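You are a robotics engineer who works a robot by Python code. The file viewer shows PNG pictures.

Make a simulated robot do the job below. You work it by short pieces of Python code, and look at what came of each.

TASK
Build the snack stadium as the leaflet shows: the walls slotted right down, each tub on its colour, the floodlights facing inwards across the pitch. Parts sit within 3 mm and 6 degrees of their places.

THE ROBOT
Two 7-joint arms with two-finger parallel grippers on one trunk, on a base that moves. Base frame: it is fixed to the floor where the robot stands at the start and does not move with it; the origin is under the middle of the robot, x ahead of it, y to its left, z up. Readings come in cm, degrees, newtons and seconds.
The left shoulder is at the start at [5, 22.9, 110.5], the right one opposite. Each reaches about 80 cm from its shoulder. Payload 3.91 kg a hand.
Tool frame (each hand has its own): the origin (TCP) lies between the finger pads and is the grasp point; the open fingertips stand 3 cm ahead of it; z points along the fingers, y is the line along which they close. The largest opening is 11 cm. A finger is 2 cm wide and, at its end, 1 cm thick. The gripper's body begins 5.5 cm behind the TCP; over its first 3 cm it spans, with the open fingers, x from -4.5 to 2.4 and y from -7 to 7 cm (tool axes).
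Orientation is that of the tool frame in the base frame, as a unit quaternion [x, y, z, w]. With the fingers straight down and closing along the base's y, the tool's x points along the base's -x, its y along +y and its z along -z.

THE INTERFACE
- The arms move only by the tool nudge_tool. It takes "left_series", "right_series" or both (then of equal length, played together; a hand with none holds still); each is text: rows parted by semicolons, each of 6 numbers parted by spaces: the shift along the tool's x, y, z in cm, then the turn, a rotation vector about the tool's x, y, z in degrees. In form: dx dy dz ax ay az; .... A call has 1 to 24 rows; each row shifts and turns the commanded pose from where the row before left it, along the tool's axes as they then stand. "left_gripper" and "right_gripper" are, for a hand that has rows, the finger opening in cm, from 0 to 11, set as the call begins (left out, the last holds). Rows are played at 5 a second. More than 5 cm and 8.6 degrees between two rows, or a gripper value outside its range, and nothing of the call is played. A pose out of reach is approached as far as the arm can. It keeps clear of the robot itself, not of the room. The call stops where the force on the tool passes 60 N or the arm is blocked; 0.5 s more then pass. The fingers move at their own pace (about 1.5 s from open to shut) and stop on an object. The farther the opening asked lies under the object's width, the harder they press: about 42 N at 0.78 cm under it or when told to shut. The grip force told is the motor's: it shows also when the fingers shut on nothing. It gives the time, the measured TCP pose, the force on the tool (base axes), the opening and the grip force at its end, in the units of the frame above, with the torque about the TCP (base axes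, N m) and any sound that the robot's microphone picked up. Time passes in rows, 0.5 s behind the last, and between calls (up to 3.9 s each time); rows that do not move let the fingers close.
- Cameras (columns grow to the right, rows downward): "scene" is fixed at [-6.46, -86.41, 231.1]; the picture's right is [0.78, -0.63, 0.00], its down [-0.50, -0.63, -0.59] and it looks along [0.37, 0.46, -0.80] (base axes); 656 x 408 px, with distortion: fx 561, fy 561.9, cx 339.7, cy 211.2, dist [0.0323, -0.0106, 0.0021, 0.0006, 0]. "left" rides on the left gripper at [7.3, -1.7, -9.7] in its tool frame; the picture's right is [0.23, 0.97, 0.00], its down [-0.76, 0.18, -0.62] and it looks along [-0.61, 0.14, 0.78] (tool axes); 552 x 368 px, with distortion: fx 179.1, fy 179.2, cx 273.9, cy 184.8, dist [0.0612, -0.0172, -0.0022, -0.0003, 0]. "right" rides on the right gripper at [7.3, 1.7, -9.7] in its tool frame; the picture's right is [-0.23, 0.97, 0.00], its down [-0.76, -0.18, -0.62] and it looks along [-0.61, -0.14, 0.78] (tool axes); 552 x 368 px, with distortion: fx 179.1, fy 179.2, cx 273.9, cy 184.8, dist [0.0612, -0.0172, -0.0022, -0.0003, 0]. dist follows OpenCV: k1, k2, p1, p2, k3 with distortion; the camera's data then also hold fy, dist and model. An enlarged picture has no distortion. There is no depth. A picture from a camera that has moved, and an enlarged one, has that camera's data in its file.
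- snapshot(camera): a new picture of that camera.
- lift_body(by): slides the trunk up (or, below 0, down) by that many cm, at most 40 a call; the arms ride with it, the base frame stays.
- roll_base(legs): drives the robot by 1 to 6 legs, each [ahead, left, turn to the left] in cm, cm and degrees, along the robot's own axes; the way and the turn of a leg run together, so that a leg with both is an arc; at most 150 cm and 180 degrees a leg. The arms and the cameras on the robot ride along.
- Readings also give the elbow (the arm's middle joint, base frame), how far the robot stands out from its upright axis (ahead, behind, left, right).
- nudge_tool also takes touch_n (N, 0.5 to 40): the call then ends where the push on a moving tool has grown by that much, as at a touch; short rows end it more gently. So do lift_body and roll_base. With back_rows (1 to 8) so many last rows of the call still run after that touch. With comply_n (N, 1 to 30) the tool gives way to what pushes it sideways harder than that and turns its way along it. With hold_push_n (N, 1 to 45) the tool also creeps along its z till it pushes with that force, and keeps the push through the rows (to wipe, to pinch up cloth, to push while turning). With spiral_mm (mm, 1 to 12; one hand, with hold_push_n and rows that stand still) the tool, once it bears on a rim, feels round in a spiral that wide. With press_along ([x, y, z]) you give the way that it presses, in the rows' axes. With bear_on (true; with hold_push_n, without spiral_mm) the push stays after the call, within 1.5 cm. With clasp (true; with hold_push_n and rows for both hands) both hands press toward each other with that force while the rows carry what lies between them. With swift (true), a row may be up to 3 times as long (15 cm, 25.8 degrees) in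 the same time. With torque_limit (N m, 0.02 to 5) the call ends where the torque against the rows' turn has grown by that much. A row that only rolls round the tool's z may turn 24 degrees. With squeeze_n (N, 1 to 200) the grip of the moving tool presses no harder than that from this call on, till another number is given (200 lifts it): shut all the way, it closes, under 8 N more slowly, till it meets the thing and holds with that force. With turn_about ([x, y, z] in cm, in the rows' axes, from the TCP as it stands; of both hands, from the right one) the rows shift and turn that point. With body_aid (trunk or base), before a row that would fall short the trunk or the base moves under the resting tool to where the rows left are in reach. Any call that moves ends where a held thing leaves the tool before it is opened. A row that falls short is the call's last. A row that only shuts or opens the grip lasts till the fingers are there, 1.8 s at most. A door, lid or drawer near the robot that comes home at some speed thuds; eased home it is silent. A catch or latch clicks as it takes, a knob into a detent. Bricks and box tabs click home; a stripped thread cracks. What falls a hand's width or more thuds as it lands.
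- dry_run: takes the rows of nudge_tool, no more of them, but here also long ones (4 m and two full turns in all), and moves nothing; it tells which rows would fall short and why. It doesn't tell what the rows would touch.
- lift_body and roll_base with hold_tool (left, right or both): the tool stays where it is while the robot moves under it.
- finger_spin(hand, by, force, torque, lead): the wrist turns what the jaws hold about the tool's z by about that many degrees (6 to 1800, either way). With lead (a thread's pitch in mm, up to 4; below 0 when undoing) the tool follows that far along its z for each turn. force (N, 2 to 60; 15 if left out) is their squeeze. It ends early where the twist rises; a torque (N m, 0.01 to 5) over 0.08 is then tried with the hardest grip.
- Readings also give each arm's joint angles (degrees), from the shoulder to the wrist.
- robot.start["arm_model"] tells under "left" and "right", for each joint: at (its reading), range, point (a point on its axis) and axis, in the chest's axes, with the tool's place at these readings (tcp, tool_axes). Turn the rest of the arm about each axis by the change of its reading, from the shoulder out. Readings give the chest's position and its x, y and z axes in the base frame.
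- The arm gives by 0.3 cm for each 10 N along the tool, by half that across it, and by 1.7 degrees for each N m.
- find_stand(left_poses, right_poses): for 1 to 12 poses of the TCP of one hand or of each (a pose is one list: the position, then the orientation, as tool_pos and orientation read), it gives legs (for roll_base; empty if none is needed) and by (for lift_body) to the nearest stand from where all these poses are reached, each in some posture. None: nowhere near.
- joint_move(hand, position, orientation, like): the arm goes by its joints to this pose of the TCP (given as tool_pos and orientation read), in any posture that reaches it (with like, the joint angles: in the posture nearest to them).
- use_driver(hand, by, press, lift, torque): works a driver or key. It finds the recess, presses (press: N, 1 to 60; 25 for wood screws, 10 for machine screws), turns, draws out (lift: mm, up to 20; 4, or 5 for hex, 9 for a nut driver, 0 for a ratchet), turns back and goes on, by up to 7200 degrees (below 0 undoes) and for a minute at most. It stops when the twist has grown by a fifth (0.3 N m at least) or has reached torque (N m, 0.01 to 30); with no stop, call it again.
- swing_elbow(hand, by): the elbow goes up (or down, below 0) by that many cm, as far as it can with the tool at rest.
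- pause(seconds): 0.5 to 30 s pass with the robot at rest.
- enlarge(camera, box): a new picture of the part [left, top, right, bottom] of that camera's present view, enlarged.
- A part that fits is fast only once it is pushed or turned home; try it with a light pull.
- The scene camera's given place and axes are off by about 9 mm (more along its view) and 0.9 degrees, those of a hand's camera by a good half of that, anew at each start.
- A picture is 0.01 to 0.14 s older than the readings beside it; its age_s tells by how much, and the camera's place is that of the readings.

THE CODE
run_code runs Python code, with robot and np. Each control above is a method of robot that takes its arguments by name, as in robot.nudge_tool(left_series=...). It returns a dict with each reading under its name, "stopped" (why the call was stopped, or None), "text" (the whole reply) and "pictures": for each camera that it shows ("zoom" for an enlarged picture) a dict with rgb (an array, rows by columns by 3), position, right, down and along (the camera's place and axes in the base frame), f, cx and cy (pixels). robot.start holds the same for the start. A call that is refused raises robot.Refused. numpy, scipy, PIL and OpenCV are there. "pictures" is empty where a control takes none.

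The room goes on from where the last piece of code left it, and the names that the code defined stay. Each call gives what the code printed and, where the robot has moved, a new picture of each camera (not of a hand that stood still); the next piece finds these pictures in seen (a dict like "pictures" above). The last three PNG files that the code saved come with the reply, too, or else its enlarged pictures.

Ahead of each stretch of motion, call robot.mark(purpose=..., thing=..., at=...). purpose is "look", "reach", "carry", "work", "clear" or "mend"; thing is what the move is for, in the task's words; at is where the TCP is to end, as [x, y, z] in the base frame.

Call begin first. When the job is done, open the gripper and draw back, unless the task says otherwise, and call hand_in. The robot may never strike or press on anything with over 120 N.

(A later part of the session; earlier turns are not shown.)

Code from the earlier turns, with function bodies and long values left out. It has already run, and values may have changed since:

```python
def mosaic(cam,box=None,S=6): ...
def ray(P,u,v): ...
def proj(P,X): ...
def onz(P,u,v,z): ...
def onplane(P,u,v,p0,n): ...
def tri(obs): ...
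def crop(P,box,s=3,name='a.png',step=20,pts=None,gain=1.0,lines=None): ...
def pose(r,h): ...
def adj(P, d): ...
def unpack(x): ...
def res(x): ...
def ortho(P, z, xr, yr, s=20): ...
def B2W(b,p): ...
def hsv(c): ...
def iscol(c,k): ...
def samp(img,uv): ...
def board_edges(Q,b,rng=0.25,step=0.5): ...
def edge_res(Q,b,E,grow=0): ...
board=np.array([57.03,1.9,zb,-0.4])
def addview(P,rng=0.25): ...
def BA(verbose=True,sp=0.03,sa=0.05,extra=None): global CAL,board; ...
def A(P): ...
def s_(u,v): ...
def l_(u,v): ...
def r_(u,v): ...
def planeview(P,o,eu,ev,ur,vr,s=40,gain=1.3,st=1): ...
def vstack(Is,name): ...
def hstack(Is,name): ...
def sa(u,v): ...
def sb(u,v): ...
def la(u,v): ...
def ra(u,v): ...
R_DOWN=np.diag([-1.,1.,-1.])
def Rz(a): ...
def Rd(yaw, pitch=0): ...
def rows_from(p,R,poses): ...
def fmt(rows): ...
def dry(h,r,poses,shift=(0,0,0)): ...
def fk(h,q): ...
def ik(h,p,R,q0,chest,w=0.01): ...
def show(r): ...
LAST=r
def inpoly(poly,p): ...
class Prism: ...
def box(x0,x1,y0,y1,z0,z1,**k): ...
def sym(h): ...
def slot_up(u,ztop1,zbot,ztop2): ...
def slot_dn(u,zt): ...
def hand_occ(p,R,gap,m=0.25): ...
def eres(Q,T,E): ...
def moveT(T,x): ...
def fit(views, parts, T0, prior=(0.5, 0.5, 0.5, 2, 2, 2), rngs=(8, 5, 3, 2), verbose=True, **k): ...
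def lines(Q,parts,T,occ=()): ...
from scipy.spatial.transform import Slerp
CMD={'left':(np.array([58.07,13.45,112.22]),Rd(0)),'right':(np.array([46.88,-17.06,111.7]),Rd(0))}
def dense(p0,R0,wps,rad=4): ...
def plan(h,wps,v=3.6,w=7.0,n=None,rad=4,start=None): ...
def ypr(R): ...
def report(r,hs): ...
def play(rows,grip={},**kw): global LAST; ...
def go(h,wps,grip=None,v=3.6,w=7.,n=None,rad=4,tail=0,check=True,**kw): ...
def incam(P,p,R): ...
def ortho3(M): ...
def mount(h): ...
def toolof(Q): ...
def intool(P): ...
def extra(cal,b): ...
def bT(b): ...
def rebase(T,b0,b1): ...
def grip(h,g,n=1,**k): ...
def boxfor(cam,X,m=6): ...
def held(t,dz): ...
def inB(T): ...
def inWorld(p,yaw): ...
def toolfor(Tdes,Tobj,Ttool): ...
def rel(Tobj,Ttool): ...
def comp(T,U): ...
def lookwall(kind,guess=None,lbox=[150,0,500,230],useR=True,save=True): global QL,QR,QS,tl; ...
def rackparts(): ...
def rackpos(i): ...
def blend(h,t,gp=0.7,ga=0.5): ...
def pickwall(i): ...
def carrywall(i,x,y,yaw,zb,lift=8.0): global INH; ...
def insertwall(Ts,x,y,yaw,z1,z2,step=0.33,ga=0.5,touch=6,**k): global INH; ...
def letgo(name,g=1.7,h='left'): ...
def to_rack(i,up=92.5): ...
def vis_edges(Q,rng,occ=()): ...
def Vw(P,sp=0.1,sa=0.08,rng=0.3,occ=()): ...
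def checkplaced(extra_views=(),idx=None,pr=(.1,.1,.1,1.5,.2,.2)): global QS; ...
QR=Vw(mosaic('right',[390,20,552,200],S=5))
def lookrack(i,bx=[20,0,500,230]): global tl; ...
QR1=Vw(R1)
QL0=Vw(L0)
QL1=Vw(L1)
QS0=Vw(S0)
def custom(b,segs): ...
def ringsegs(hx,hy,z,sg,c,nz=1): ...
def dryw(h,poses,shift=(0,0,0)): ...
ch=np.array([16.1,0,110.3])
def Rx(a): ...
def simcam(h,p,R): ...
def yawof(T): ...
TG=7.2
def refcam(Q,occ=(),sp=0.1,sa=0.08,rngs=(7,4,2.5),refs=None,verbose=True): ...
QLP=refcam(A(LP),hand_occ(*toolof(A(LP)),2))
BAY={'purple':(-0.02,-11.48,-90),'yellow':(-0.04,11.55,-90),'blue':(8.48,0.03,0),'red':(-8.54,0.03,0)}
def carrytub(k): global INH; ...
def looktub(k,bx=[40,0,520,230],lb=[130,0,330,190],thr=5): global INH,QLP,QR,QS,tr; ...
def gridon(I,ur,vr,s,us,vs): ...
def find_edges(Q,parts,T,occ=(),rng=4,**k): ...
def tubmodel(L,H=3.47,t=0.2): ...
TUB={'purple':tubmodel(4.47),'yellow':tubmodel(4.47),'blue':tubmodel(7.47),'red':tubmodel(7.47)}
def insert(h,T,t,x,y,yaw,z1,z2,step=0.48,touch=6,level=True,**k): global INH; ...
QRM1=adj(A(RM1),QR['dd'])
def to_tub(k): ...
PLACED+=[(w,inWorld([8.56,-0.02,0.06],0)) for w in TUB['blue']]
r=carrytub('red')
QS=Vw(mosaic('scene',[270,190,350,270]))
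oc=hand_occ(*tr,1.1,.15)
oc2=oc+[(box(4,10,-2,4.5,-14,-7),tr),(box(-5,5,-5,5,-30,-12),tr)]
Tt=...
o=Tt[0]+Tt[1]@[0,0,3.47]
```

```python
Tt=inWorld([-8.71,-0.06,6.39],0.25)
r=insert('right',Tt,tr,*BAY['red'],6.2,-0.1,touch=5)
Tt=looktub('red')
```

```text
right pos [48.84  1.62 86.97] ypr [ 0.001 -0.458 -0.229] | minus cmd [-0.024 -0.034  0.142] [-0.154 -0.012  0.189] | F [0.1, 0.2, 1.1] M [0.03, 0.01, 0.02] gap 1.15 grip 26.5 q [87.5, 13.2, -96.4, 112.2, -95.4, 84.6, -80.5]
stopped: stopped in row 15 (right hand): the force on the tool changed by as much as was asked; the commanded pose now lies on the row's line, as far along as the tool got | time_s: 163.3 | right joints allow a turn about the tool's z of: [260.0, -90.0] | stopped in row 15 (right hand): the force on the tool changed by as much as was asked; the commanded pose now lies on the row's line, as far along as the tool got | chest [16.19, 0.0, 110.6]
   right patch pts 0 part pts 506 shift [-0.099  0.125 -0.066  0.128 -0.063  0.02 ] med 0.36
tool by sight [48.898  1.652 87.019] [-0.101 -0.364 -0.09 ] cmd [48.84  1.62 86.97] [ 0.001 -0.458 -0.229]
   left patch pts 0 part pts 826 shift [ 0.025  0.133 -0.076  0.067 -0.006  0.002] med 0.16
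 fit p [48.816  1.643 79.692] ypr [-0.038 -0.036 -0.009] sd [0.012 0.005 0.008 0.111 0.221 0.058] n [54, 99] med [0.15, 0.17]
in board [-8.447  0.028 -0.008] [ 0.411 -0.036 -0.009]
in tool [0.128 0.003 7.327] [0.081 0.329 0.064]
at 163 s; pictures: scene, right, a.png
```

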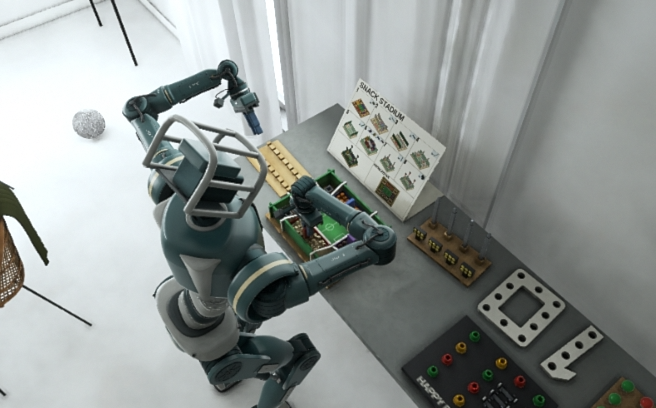

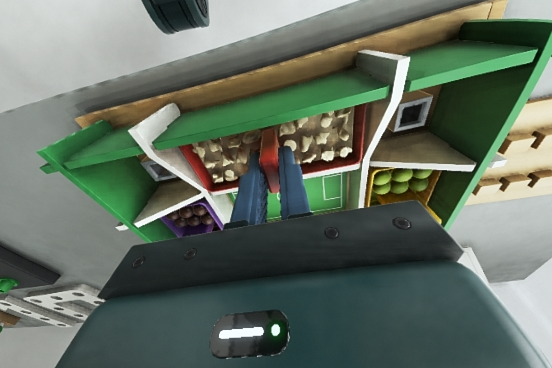

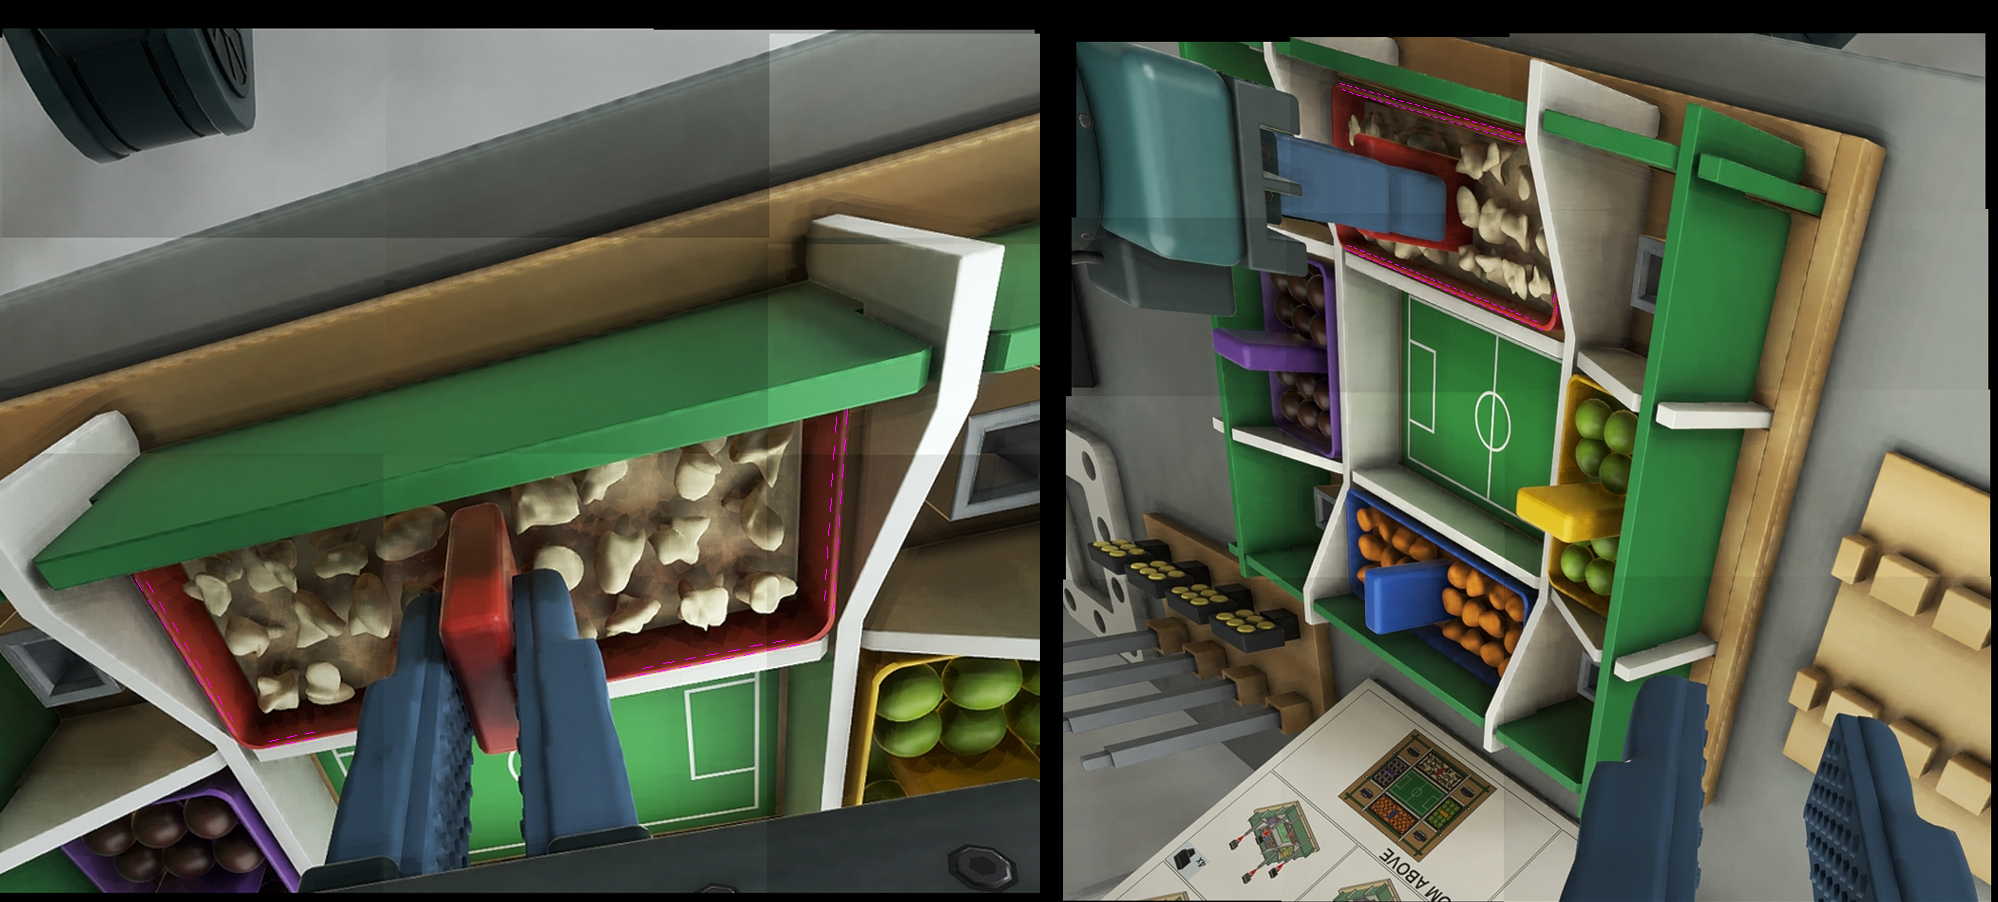

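```python
CMD['right']=(tr[0]-[0.02,0,0.05],tr[1])
PLACED+=[(w,inWorld([-8.48,0.02,0.04],0.3)) for w in TUB['red']]
def sb(u,v): return (QS0,1160+u/2.6,730+v/2.6)
print(tri([sb(1340,655),(QL0,196,1133)]), tri([sb(998,1462),(QL0,312,805)]))
for u,v in [(60,716),(430,398),(1370,1105),(998,1462)]: print('tray',onz(*sb(u,v),79.17))
for u,v in [(1158,910),(706,481),(1403,750)]: print('leaflet',onz(QS0,u,v,78.15))
print('leaf top',onplane(QS0,1418,468,[0,-11.5,0],[0,1,0]))
MT=[onz(*sb(u,v),94.72) for u,v in [(553,84),(806,268),(1067,458),(1340,655)]]; print(np.array(MT))
ty=5.9; Rt=Rz(ty); mc=np.mean(MT,0); mc[2]=79.17
I1=planeview(QS0,mc-Rt[:,0]*0.6,-Rt[:,1],[0,0,1],(-12,12),(-1,17),50,gain=1.5)
I2=planeview(QRM1,np.r_[MT[0][:2],79.17]+Rt[:,1]*0.6,-Rt[:,0],[0,0,1],(-3,10),(-1,17),50,gain=1.3)
hstack([I1,I2],'a.png')
I1=planeview(QS0,mc-Rt[:,0]*7.8,-Rt[:,1],[0,0,1],(-13,13),(-1,6),70,gain=1.6)
I2=planeview(QR1,mc-Rt[:,0]*7.8,-Rt[:,1],[0,0,1],(-13,13),(-1,6),70,gain=1.6)
I3=planeview(QLP,mc-Rt[:,0]*7.8,-Rt[:,1],[0,0,1],(-13,13),(-1,6),70,gain=1.6)
vstack([I1,I2,I3],'b.png')
crop(QRM1,[0,150,760,1350],1.2,'c.png',step=50,gain=1.3)
```

```text
(array([ 86.323, -38.419,  94.749]), [0.02, 0.02]) (array([ 77.221, -42.087,  79.215]), [0.03, 0.03])
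tray [ 74.745 -17.399  79.17 ]
tray [ 86.562 -16.21   79.17 ]
tray [ 89.096 -40.98   79.17 ]
tray [ 77.214 -42.085  79.17 ]
leaflet [ 78.547 -11.274  78.15 ]
leaflet [78.67  30.567 78.15 ]
leaflet [ 97.369 -11.579  78.15 ]
leaf top [ 93.373 -11.5   104.374]
[[ 84.398 -19.242  94.72 ]
 [ 85.043 -25.617  94.72 ]
 [ 85.684 -31.985  94.72 ]
 [ 86.362 -38.398  94.72 ]]
at 163 s; pictures: a.png, b.png, c.png
```

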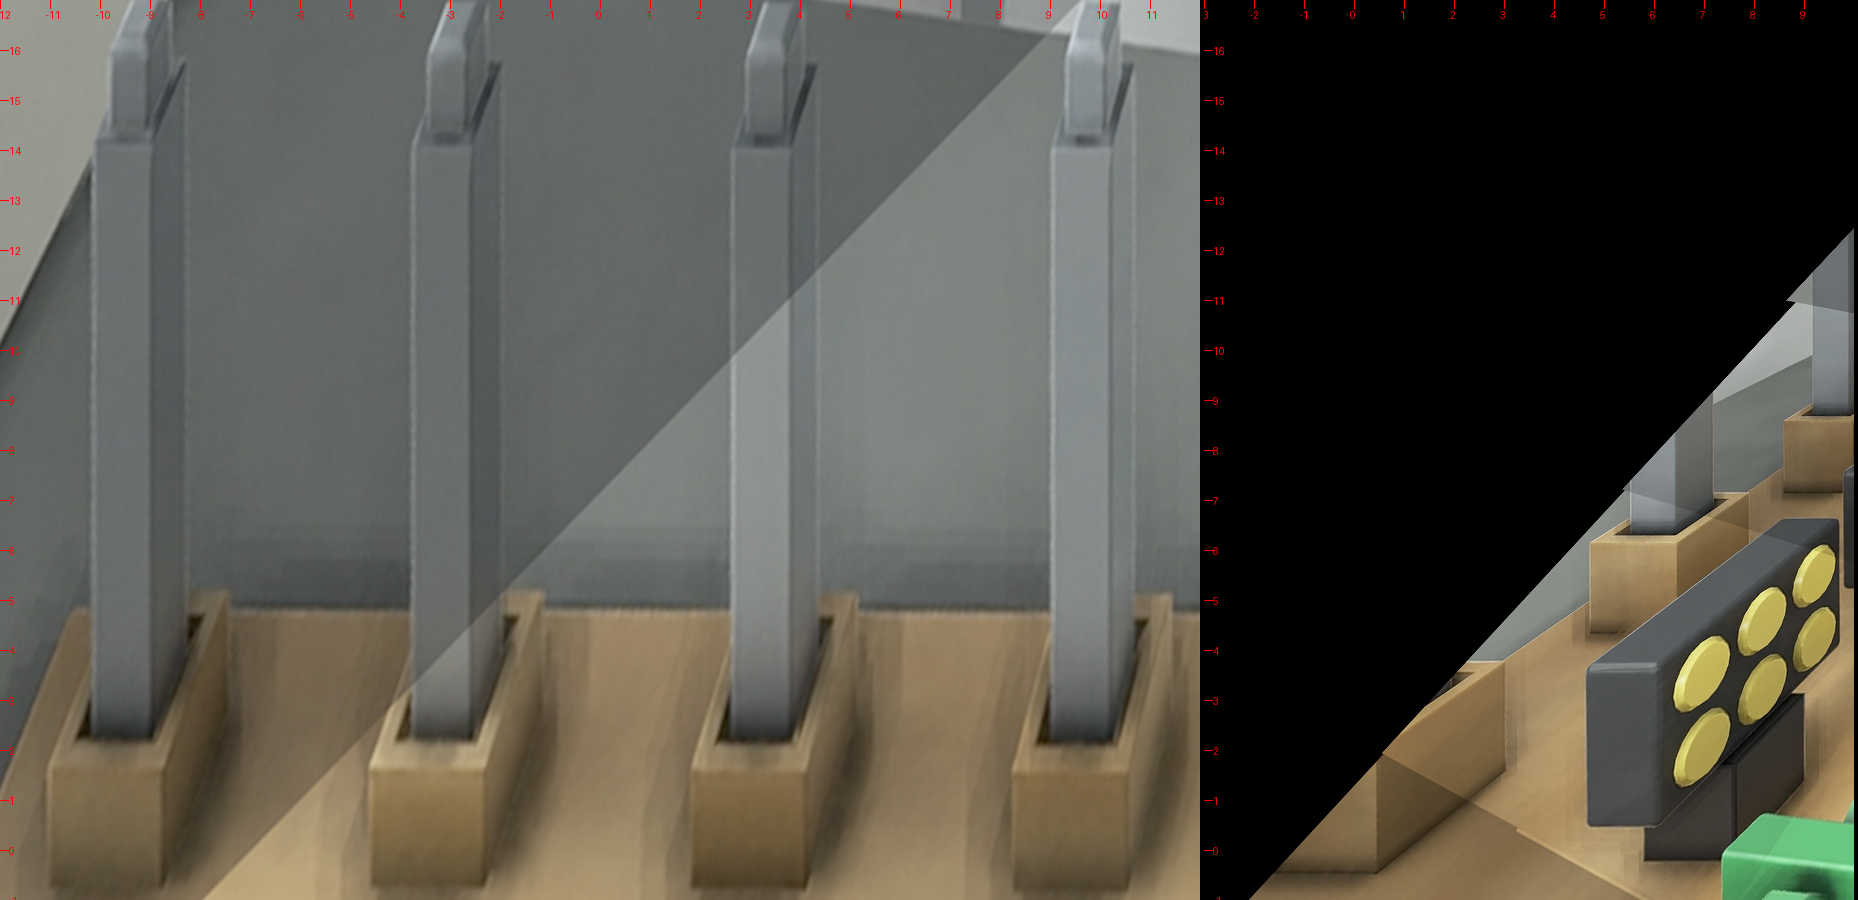

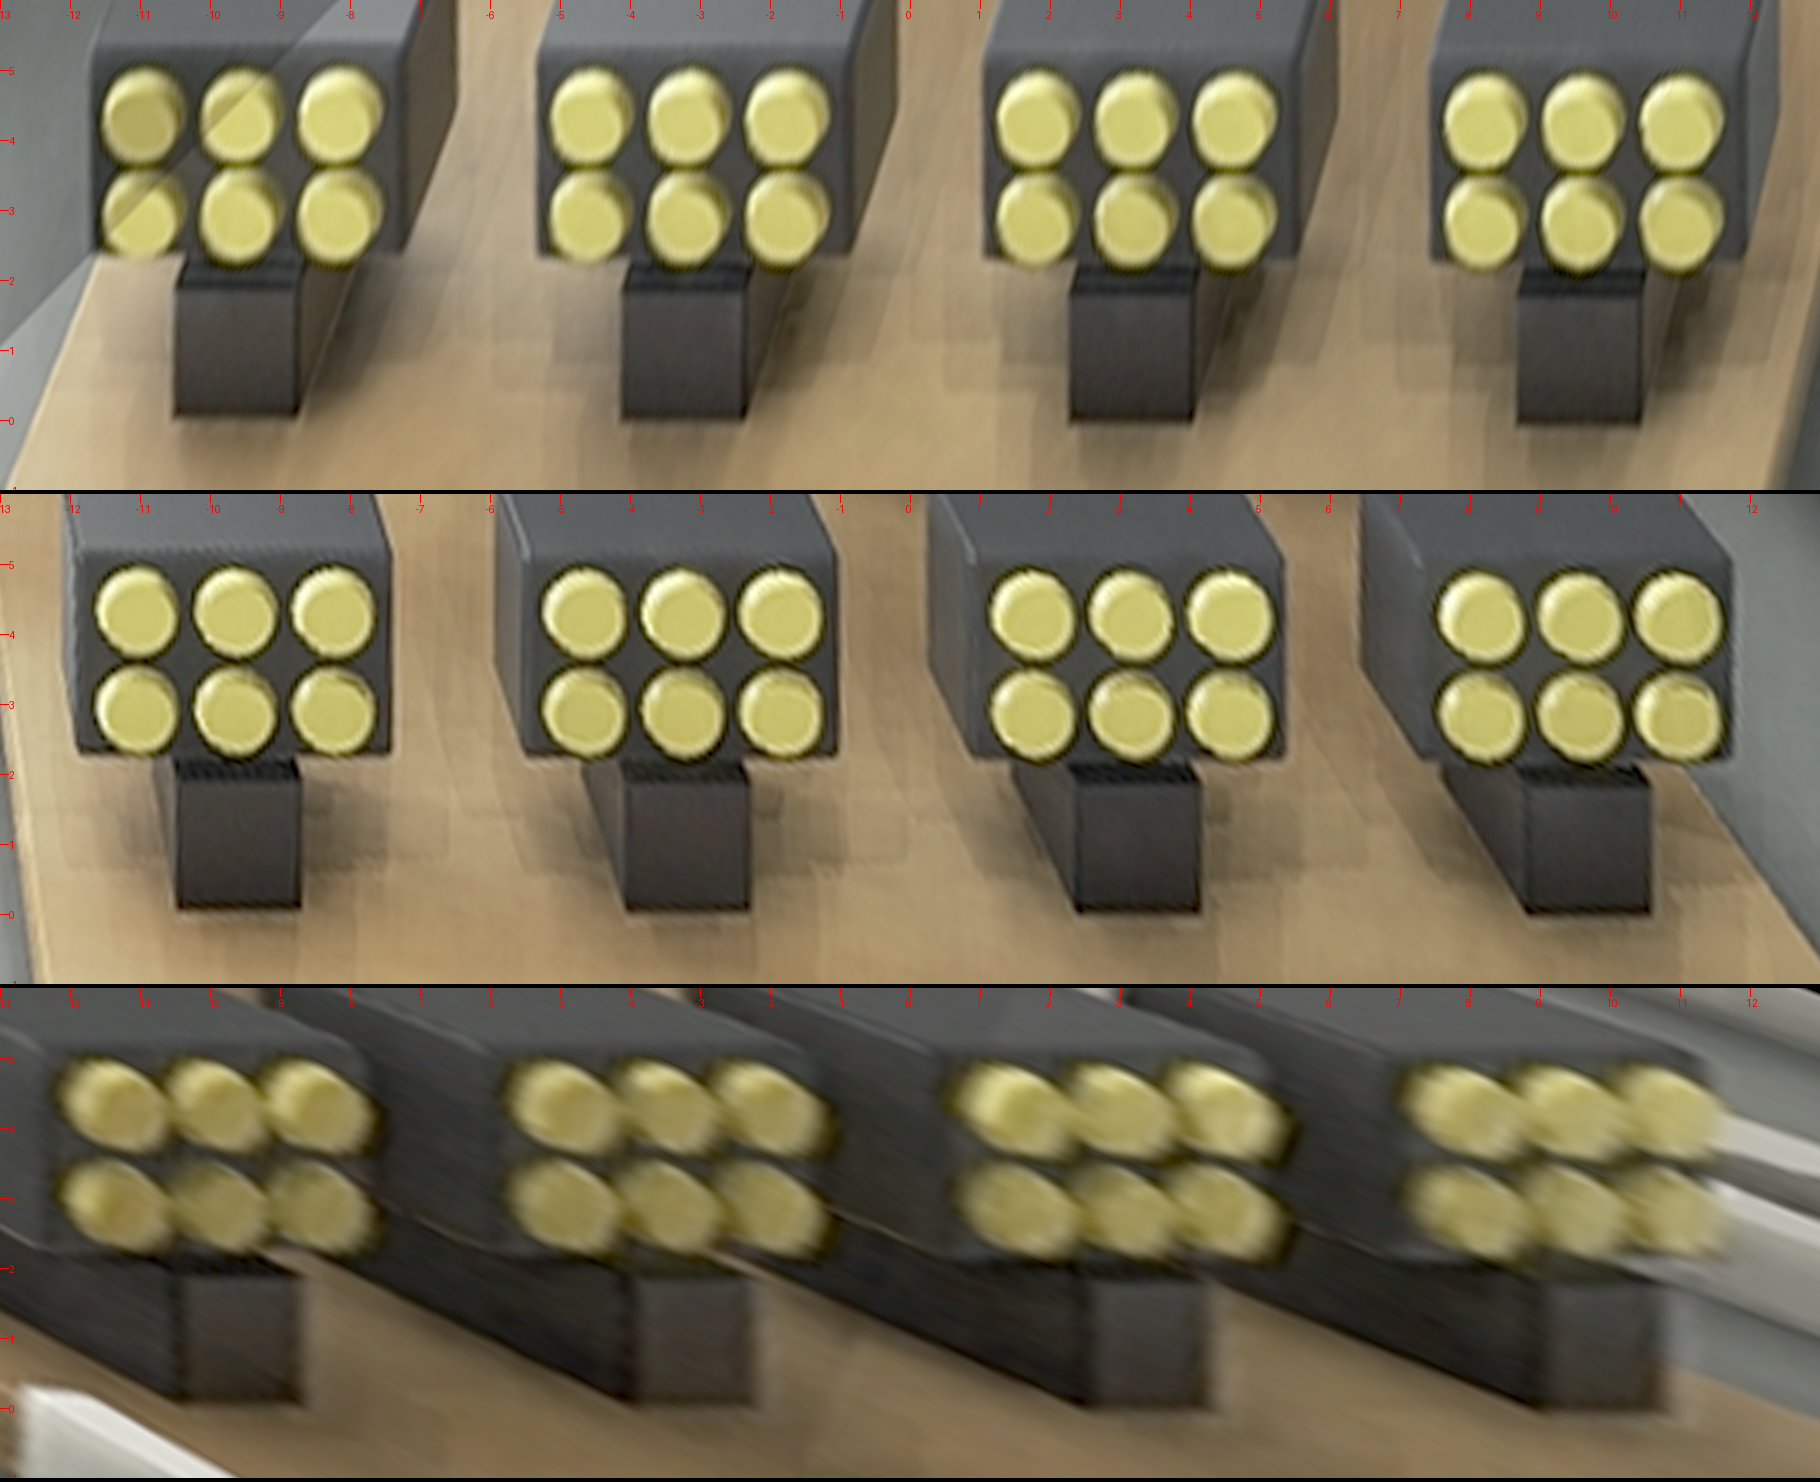

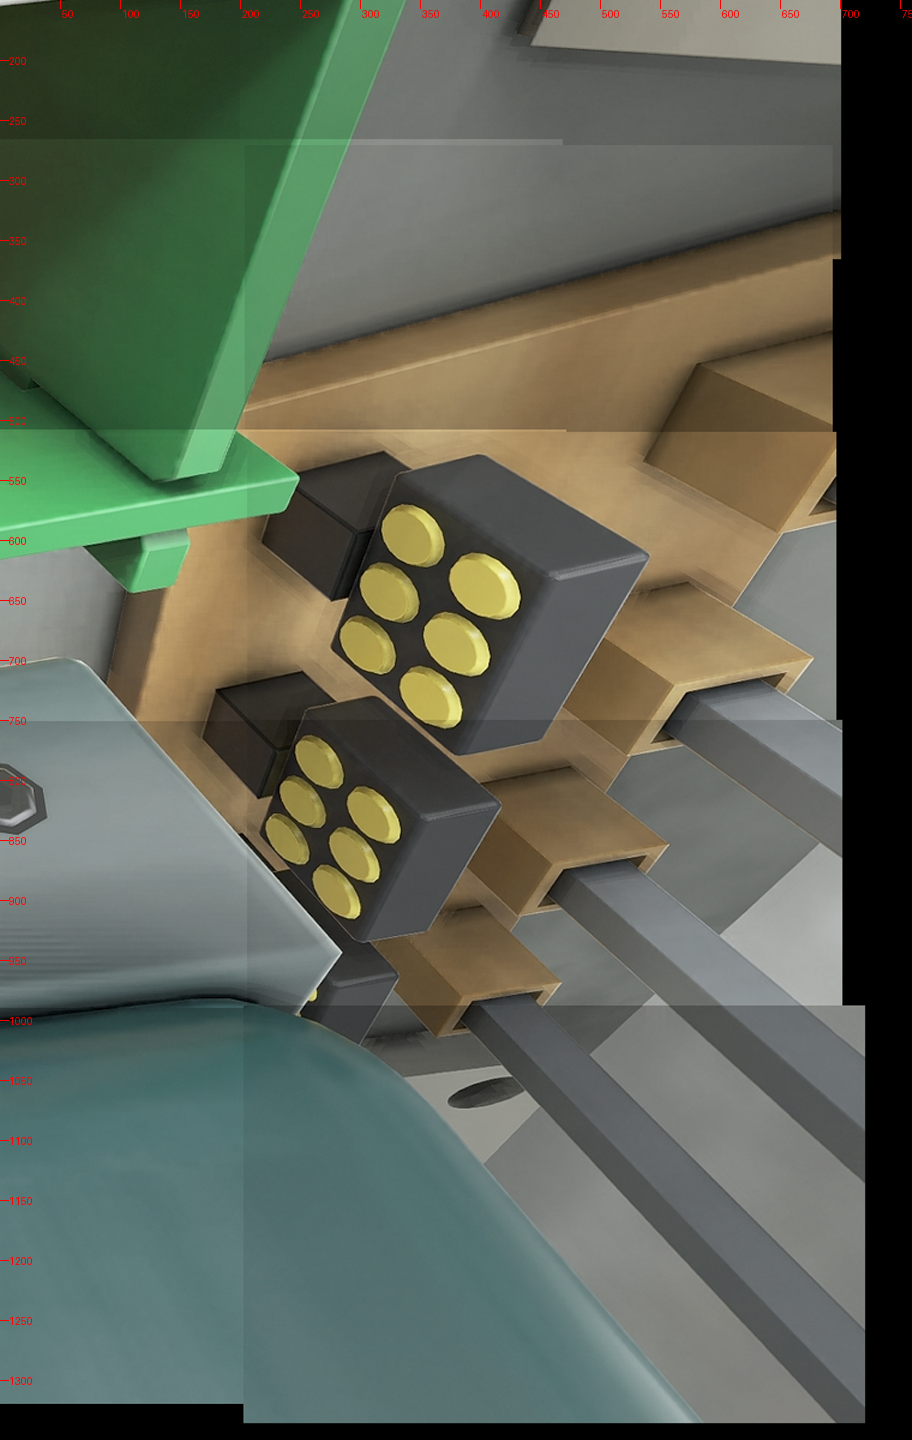

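```python
MAST=[box(-.6,.6,-.6,.6,0,14),box(-.4,.4,-.4,.4,14,15.45)]
MAST[1].seg=[s for s in MAST[1].seg if abs(s[0][2]-s[1][2])>.5]
LAMP=[box(-.9,.9,-.9,.9,0,2.0),box(-.7,.7,-2.2,2.2,2.0,5.0)]
TSOCK=box(-1.15,1.15,-1.15,1.15,0,2.4)
Rt=Rz(5.8); mc=np.array([85.37,-28.81,79.17])
MTs=[(mc+Rt[:,1]*y,Rt) for y in(9.6,3.2,-3.2,-9.6)]
LTs=[(mc+Rt[:,1]*y-Rt[:,0]*6.9,Rt) for y in(9.6,3.2,-3.2,-9.6)]
def trayocc(skip=None): return [(w,T) for T in MTs for w in MAST if T is not skip]+[(w,T) for T in LTs for w in LAMP if T is not skip]+[(TSOCK,T) for T in MT0]
MT0=list(MTs)
vs=[(QS0,[]),(QR1,hand_occ(*toolof(QR1),11)),(QL1,hand_occ(*toolof(QL1),11)),(QRM1,hand_occ(*toolof(QRM1),1.2)+PLACED),(QLP,PLACED)]
for i in range(4):
    MTs[i]=fit([(Q,o+trayocc(MTs[i])) for Q,o in vs],MAST,MTs[i],prior=(.3,.3,.1,.3,.3,1),rngs=(5,3,2),thr=3)
for i in range(4):
    LTs[i]=fit([(Q,o+trayocc(LTs[i])) for Q,o in vs],LAMP,LTs[i],prior=(.3,.3,.1,.1,.1,1),rngs=(5,3,2),thr=3,step=.25)
ls=lambda Q:sum([lines(Q,LAMP,T,trayocc(T)) for T in LTs]+[lines(Q,MAST,T,trayocc(T)) for T in MTs],[])
hstack([crop(QS0,[1160,730,1720,1320],1.9,None,step=0,gain=1.4,lines=ls(QS0)),crop(QRM1,[150,450,720,1150],1.6,None,step=0,gain=1.3,lines=ls(QRM1))],'a.png')
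q0=np.array(LAST['right_joint angles'])
for p,y,pt in [((84.4,-19.2,91.3),5.8,40),((65.85,13,92),0,40),((65.85,13,102),0,40),((85,-25.6,91.3),5.8,22),((48.85,13.1,92),0,22),((48.85,13.1,102),0,22),((85.7,-32,91.3),5.8,24),((48.7,-9.9,92),0,24),((48.7,-9.9,102),0,24),((86.4,-38.4,91.3),5.8,32),((86.4,-38.4,95),5.8,32),((65.7,-10,92),0,32)]:
    q,e=ik('right',np.array(p),Rd(y,pt),q0,ch); print(p,y,pt,q.round(0),round(e,2),fk('right',q)[2][3]+ch,fk('right',q)[2][5]+ch)
```

```text
fit p [ 84.413 -19.23   79.231] ypr [ 6.071  0.017 -0.042] sd [0.012 0.012 0.021 0.073 0.076 0.421] n [98, 0, 0, 1, 93] med [0.2, 0.26, 0.16]
 fit p [ 85.024 -25.621  79.221] ypr [ 5.748  0.148 -0.103] sd [0.011 0.011 0.022 0.069 0.081 0.415] n [98, 0, 58, 10, 91] med [0.21, 0.64, 1.61, 0.35]
 fit p [ 85.672 -31.996  79.293] ypr [ 6.267 -0.017 -0.097] sd [0.011 0.012 0.021 0.073 0.065 0.379] n [98, 0, 81, 0, 71] med [0.31, 0.23, 0.7]
 fit p [ 86.316 -38.379  79.304] ypr [ 4.215 -0.054  0.009] sd [0.013 0.013 0.053 0.076 0.091 0.696] n [98, 0, 71, 0, 54] med [0.43, 0.47, 0.73]
 fit p [ 77.512 -20.     79.198] ypr [ 5.505 -0.379 -0.669] sd [0.007 0.009 0.008 0.131 0.116 0.149] n [112, 119, 97, 47, 121] med [0.47, 0.64, 0.55, 0.54, 0.57]
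 fit p [ 78.142 -26.339  79.207] ypr [ 6.023 -0.83  -0.075] sd [0.009 0.01  0.01  0.142 0.168 0.209] n [115, 109, 104, 0, 106] med [0.54, 0.5, 0.74, 0.68]
 fit p [ 78.784 -32.731  79.192] ypr [ 5.656 -0.934 -0.302] sd [0.009 0.012 0.01  0.178 0.165 0.198] n [115, 93, 102, 0, 108] med [0.57, 0.36, 1.0, 0.59]
 fit p [ 79.401 -39.105  79.223] ypr [ 5.973 -0.616 -0.341] sd [0.009 0.012 0.011 0.195 0.145 0.173] n [112, 83, 91, 0, 106] med [0.52, 0.27, 0.68, 0.54]
(84.4, -19.2, 91.3) 5.8 40 [  92.   32. -102.   73. -114.   49. -133.] 0.03 [ 48.292 -37.899 110.914] [ 72.223 -20.416 105.854]
(65.85, 13, 92) 0 40 [  97.   -9. -104.   82. -122.   79.  -81.] 0.01 [ 51.248 -16.161 113.535] [ 53.632  12.987 106.56 ]
(65.85, 13, 102) 0 40 [ 107.   -8.  -96.   81. -112.   84.  -88.] 0.02 [ 50.317 -16.806 118.903] [ 53.629  12.984 116.552]
(85, -25.6, 91.3) 5.8 22 [  90.   28.  -92.   51.  -95.   67. -162.] 0.06 [ 49.35  -35.809 109.989] [ 77.85  -26.294 108.911]
(48.85, 13.1, 92) 0 22 [  96.  -11.  -95.  102. -105.   91.  -67.] 0.01 [ 51.035 -15.241 113.462] [ 41.738  13.092 109.618]
(48.85, 13.1, 102) 0 22 [107.  -9. -85.  99. -94.  96. -72.] 0.01 [ 49.924 -15.84  119.47 ] [ 41.735  13.089 119.613]
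(85.7, -32, 91.3) 5.8 24 [  88.   32.  -90.   46.  -94.   64. -171.] 0.08 [ 48.317 -37.848 109.541] [ 77.932 -32.742 108.652]
(48.7, -9.9, 92) 0 24 [  96.   35.  -98.  142. -113.   91.  -72.] 0.01 [ 47.528 -39.046 112.669] [ 40.983  -9.888 109.362]
(48.7, -9.9, 102) 0 24 [107.  36. -83. 138. -92.  96. -78.] 0.01 [ 46.191 -39.473 118.08 ] [ 40.98   -9.89  119.355]
(86.4, -38.4, 91.3) 5.8 32 [  90.   41.  -97.   52.  -91.   52. -172.] 1.3 [ 45.694 -41.87  110.02 ] [ 75.435 -38.422 107.275]
(86.4, -38.4, 95) 5.8 32 [  93.   42.  -96.   53.  -91.   56. -172.] 1.35 [ 45.556 -42.01  111.525] [ 75.398 -38.398 110.922]
(65.7, -10, 92) 0 32 [  96.   34. -101.  113. -121.   76.  -95.] 0.01 [ 47.767 -38.616 112.878] [ 55.634  -9.99  108.117]
at 163 s; pictures: a.png
```

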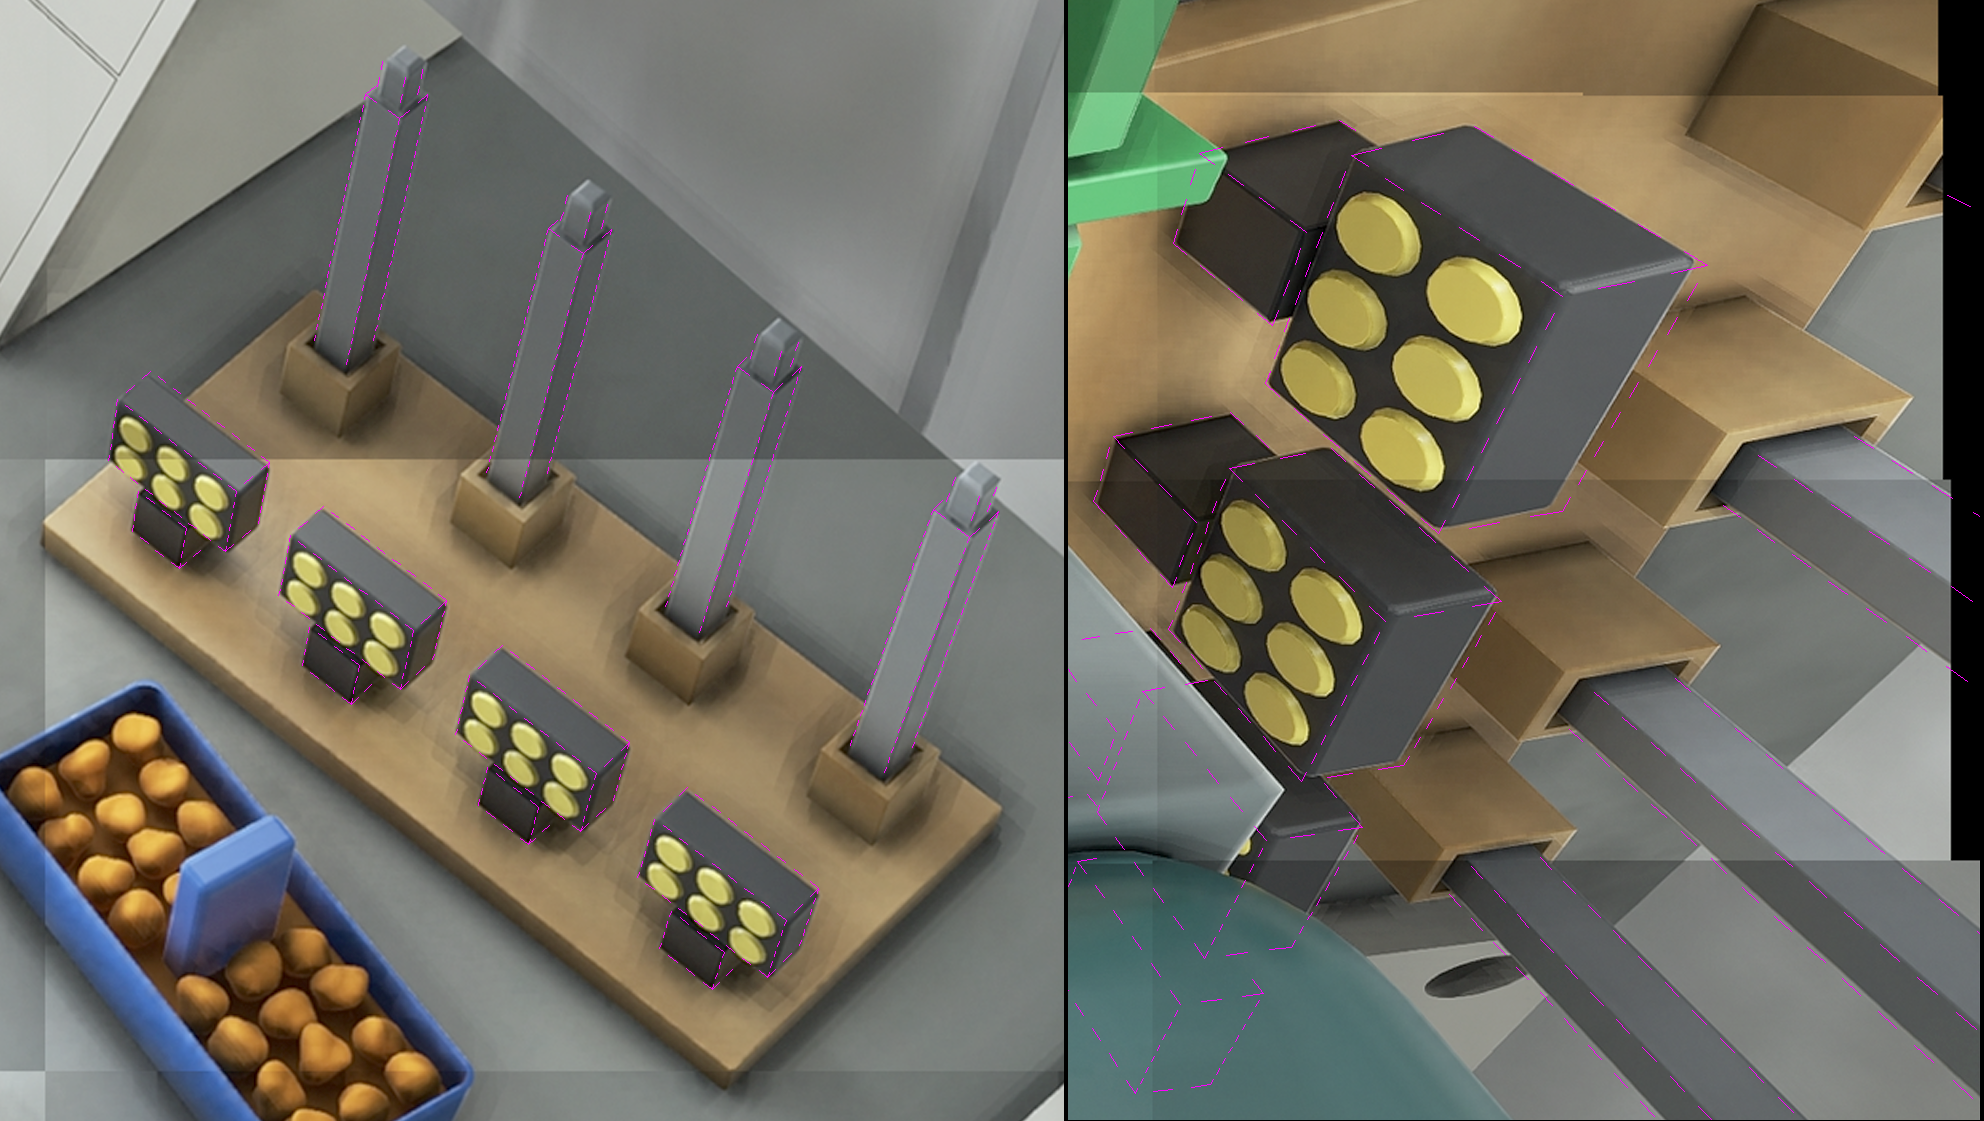

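```python
Rt=Rz(5.75); mc=np.mean([T[0] for T in MTs],0); mc[2]=79.2
MTs=[(mc+Rt[:,1]*y*6.42/6.4,Rt) for y in(9.6,3.2,-3.2,-9.6)]; print([T[0] for T in MTs])
LTs=[(np.r_[T[0][:2],79.2],Rt) for T in LTs]
MG=12.0; PITCH=[16,18,22,29]; SOCKS=[(-8.5,11.5),(-8.5,-11.5),(8.5,11.5),(8.5,-11.5)]
p=CMD['right'][0]
seq=[((p[0],p[1],95),Rd(0)),((62,-10,99),Rd(-90,-8))]
for i in range(4):
    m=MTs[i][0]; Rg=Rd(5.75-180,-PITCH[i]); Rp=Rd(board[3]-180,-PITCH[i]); s=B2W(board,[*SOCKS[i],0])
    seq+=[(m+[-6,0,MG+3],Rg),(m+[0,0,MG],Rg),(m+[0,0,MG+9],Rg),(s+[0,0,MG+9],Rp),(s+[0,0,MG],Rp)]
dryw('right',seq)
q=np.array(LAST['right_joint angles'])
for pp,R in seq:
    q,e=ik('right',np.array(pp,float),R,q,ch); print(np.round(pp,1),q.round(0),round(e,2),fk('right',q)[2][3]+ch)
```

```text
[array([ 84.391, -19.225,  79.2  ]), array([ 85.035, -25.613,  79.2  ]), array([ 85.678, -32.   ,  79.2  ]), array([ 86.321, -38.388,  79.2  ])]
Traceback (most recent call last):
  File "code80", line 11, in <module>
    dryw('right',seq)
    ~~~~^^^^^^^^^^^^^
  File "code61", line 25, in dryw
    rows=rows_from(*CMD[h],[(np.array(q,float)-shift,Q) for q,Q in poses]); print(robot.dry_run(**{h+'_series':fmt(rows)})['text'])
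                                                                                  ~~~~~~~~~~~~~^^^^^^^^^^^^^^^^^^^^^^^^^^^
Refused: row 19 goes too far
at 163 s; pictures: scene
```

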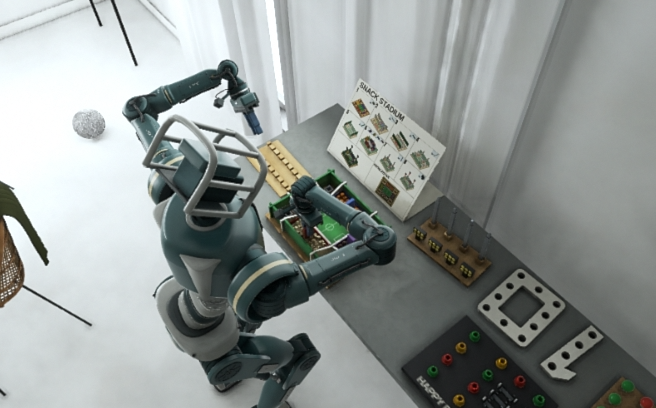

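```python
dryw('right',seq[:12]); dryw('right',seq[:2]+seq[12:])
q=np.array(LAST['right_joint angles'])
for pp,R in seq:
    q,e=ik('right',np.array(pp,float),R,q,ch); print(np.round(pp,1),q.round(0),round(e,2),fk('right',q)[2][3]+ch)
```

```text
every row is in reach
every row is in reach
[48.9  1.7 95. ] [ 95.  14. -88. 112. -84.  91. -81.] 0.0 [ 51.566 -28.28  113.064]
[ 62 -10  99] [ 98.  34. -87.  99. -79.  89. -25.] 0.01 [ 47.52  -38.749 114.246]
[ 78.4 -19.2  94.2] [ 94.  31. -93.  70. -96.  77.  34.] 0.02 [ 48.652 -37.135 112.04 ]
[ 84.4 -19.2  91.2] [ 90.  18. -92.  43. -94.  74.  20.] 0.03 [ 51.16  -30.718 110.133]
[ 84.4 -19.2 100.2] [ 98.  16. -90.  40. -92.  82.  18.] 0.01 [ 51.105 -29.76  114.474]
[ 48.9  13.1 100.7] [109.  -9. -88.  97. -87.  91. 106.] 0.04 [ 49.777 -16.238 120.201]
[48.9 13.1 91.7] [101. -10. -98.  99. -96.  83. 111.] 0.01 [ 50.742 -15.455 115.842]
[ 79.  -25.6  94.2] [ 97.  38. -98.  70. -92.  72.  28.] 0.04 [ 46.66  -40.345 112.966]
[ 85.  -25.6  91.2] [ 91.  24. -96.  43. -89.  69.  14.] 0.03 [ 50.136 -33.924 110.682]
[ 85.  -25.6 100.2] [ 99.  23. -94.  40. -87.  78.  11.] 0.01 [ 50.104 -33.03  114.877]
[ 48.7  -9.9 100.7] [114.  37. -92. 136. -86.  88.  99.] 0.05 [ 44.993 -39.761 120.768]
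[48.7 -9.9 91.7] [ 103.   35. -103.  139. -105.   83.  106.] 0.01 [ 47.099 -38.979 115.806]
[ 79.7 -32.   94.2] [ 96.  45. -97.  70. -93.  68.  20.] 0.06 [ 44.424 -43.314 112.315]
[ 85.7 -32.   91.2] [ 90.  30. -94.  42. -89.  65.   7.] 0.03 [ 48.822 -36.909 110.198]
[ 85.7 -32.  100.2] [ 99.  29. -93.  39. -88.  74.   5.] 0.01 [ 48.919 -36.11  114.344]
[ 65.9  13.  100.7] [106. -10. -95.  68. -94.  84.  79.] 0.03 [ 50.219 -15.784 118.437]
[65.9 13.  91.7] [  98.  -10. -102.   71. -100.   77.   84.] 0.0 [ 51.074 -15.652 114.014]
[ 80.3 -38.4  94.2] [ 95.  52. -97.  69. -92.  60.  13.] 0.03 [ 41.855 -45.964 111.732]
[ 86.3 -38.4  91.2] [ 89.  37. -94.  42. -87.  57.  -1.] 0.03 [ 47.114 -39.858 109.615]
[ 86.3 -38.4 100.2] [ 98.  36. -93.  39. -86.  67.  -2.] 0.0 [ 47.249 -39.317 113.684]
[ 65.7 -10.  100.7] [ 104.   34.  -93.  110. -106.   84.   77.] 0.04 [ 47.207 -38.533 116.531]
[ 65.7 -10.   91.7] [  95.   34.  -99.  111. -118.   77.   83.] 0.01 [ 47.891 -38.503 112.184]
at 163 s; pictures: scene
```

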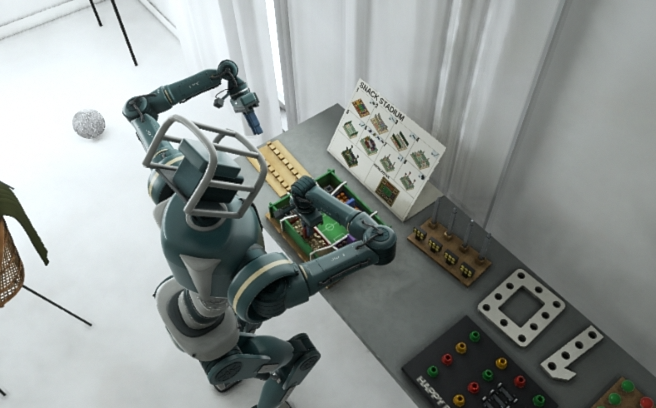

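```python
def plan(h,wps,v=3.6,w=7.0,n=None,rad=4,start=None):
    p0,R0=start or CMD[h]; X,Rs=dense(p0,R0,wps,rad)
    ds=np.linalg.norm(np.diff(X,axis=0),axis=1); da=np.degrees((Rs[:-1].inv()*Rs[1:]).magnitude())
    c=np.r_[0,np.cumsum(np.maximum(ds/v,da/w)+1e-9)]
    def prof(n,e=1):
        k=np.arange(n); s=np.minimum(1,np.minimum((k+.7)/(2.5*e),(n-k-.5)/(3.*e))); return np.cumsum(s)/s.sum(),s.max()/s.sum()
    e=1
    if n is None:
        n=1
        while prof(n)[1]*c[-1]>1 and n<24: n+=1
        while prof(n,e)[1]*c[-1]>1 and e>.45: e-=.05
    f,_=prof(n,e); idx=np.interp(f*c[-1],c,np.arange(len(c)))
    sl=Slerp(np.arange(len(c)),Rs)
    poses=[(np.array([np.interp(i,np.arange(len(c)),X[:,k]) for k in range(3)]),sl(min(i,len(c)-1)).as_matrix()) for i in idx]
    rows=rows_from(p0,R0,poses)
    assert np.linalg.norm(rows[:,:3],axis=1).max()<=5 and np.linalg.norm(rows[:,3:],axis=1).max()<=8.6,(np.linalg.norm(rows[:,:3],axis=1).max(),np.linalg.norm(rows[:,3:],axis=1).max())
    return rows,poses
def Rgrab(i): return Rd(5.75-180,-PITCH[i])
def Rput(i): return Rd(board[3]-180,-PITCH[i])
p,R=CMD['right']; m=MTs[0][0]; pre=m-Rt[:,0]*5+[0,0,MG+1]
wps=[((p[0],p[1],91.5),R,1.0),((62,-11,95),Rd(-87,-8),8),(pre,Rgrab(0))]
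rows,ps=plan('right',wps,v=3.6,w=8.5); print(len(rows),np.linalg.norm(rows[:,3:],axis=1).round(1)); print(np.array([q[0] for q in ps[:6]]))
r=letgo('red tub',2.8,'right')
robot.mark(purpose='reach',thing='floodlight mast',at=(m+[0,0,MG]).tolist())
r=go('right',wps,v=3.6,w=8.5)
```

```text
24 [0.  0.  7.7 8.5 8.5 8.5 8.5 8.5 8.5 8.5 8.5 8.5 8.4 8.5 8.5 8.5 8.5 8.5 8.5 8.5 8.5 8.3 5.  1.7]
[[48.878  1.652 88.149]
 [48.935  1.596 91.005]
 [50.03   0.541 91.807]
 [51.302 -0.686 92.147]
 [52.574 -1.912 92.486]
 [53.846 -3.138 92.825]]
right pos [48.84  1.62 86.96] ypr [ 0.001 -0.458 -0.229] | minus cmd [-0.038 -0.032 -0.009] [-0.139 -0.094  0.101] | F [-0.4, -1.0, 0.6] M [0.02, 0.01, -0.04] gap 2.84 grip 0.1 q [87.5, 13.2, -96.4, 112.2, -95.4, 84.6, -80.5]
stopped: None | time_s: 163.8 | right joints allow a turn about the tool's z of: [260.0, -90.0] | chest [16.19, 0.0, 110.61]
right pos [ 79.49 -19.74  92.13] ypr [-174.281   15.871    0.334] | minus cmd [ 0.073 -0.014 -0.07 ] [-0.333  0.096 -0.122] | F [0.5, 0.4, -0.5] M [-0.01, -0.03, -0.02] gap 2.84 grip 0.0 q [89.1, 29.5, -89.4, 66.1, -99.5, 76.5, 32.1]
stopped: None | time_s: 169.1 | right joints allow a turn about the tool's z of: [140.0, -200.0] | chest [16.11, 0.03, 110.92]
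at 169 s; pictures: scene, right
```

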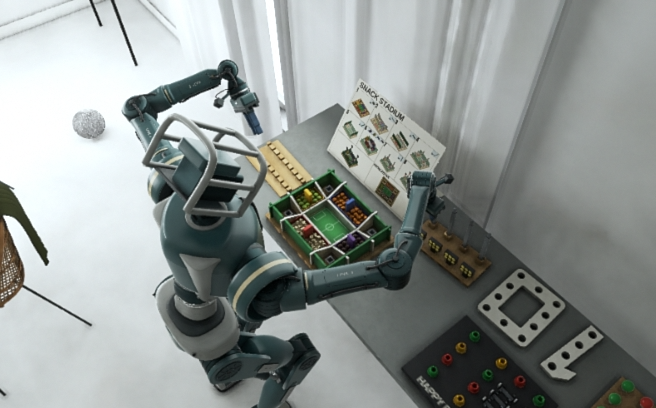

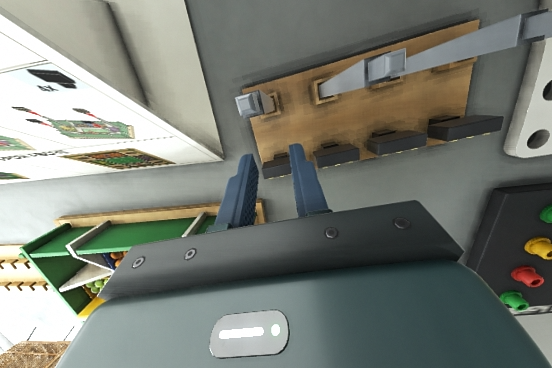

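```python
RM2=mosaic('right',[200,0,552,220],S=4); P=A(RM2)
def traycam(P,gap,rngs=(10,6,3)):
    global PLACED
    keep=PLACED; parts=trayocc(); PLACED=[keep[0]]+parts
    try: Q=refcam(P,hand_occ(*toolof(P),gap),refs=parts,rngs=rngs)
    finally: PLACED=keep
    return Q
QRM2=traycam(P,2.8); tr=toolof(QRM2); print(tr[0],ypr(tr[1]),CMD['right'][0],'mast in tool',tr[1].T@(MTs[0][0]+[0,0,MG]-tr[0]))
crop(QRM2,[0,0,1400,800],1.3,'a.png',step=0,gain=1.2,lines=ls(QRM2))
QS=Vw(mosaic('scene',[265,165,400,285]))
oc=PLACED[:13]
for k in BAY:
    T=fit([(QS,oc)],TUB[k],inWorld([BAY[k][0],BAY[k][1],0.03],BAY[k][2]),prior=(.2,.2,.01,.01,.01,.5),rngs=(3,2),step=.25,verbose=False); print(k,*inB(T))
crop(QS,[0,0,810,720],2,'b.png',step=0)
```

```text
right patch pts 0 part pts 378 shift [-0.099 -0.044 -0.018  0.217  0.169  0.028] med 0.52
[ 79.429 -19.715  92.153] [-174.224   15.911    0.636] [ 79.417 -19.726  92.2  ] mast in tool [ 4.535 -0.014  2.283]
purple [  0.042 -11.519   0.03 ] [-89.572   0.      0.   ]
yellow [ 0.007 11.541  0.032] [-90.203   0.001   0.001]
blue [ 8.561 -0.009  0.033] [-0.196 -0.002  0.001]
red [-8.587  0.051  0.031] [0.637 0.    0.001]
at 169 s; pictures: a.png, b.png
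```

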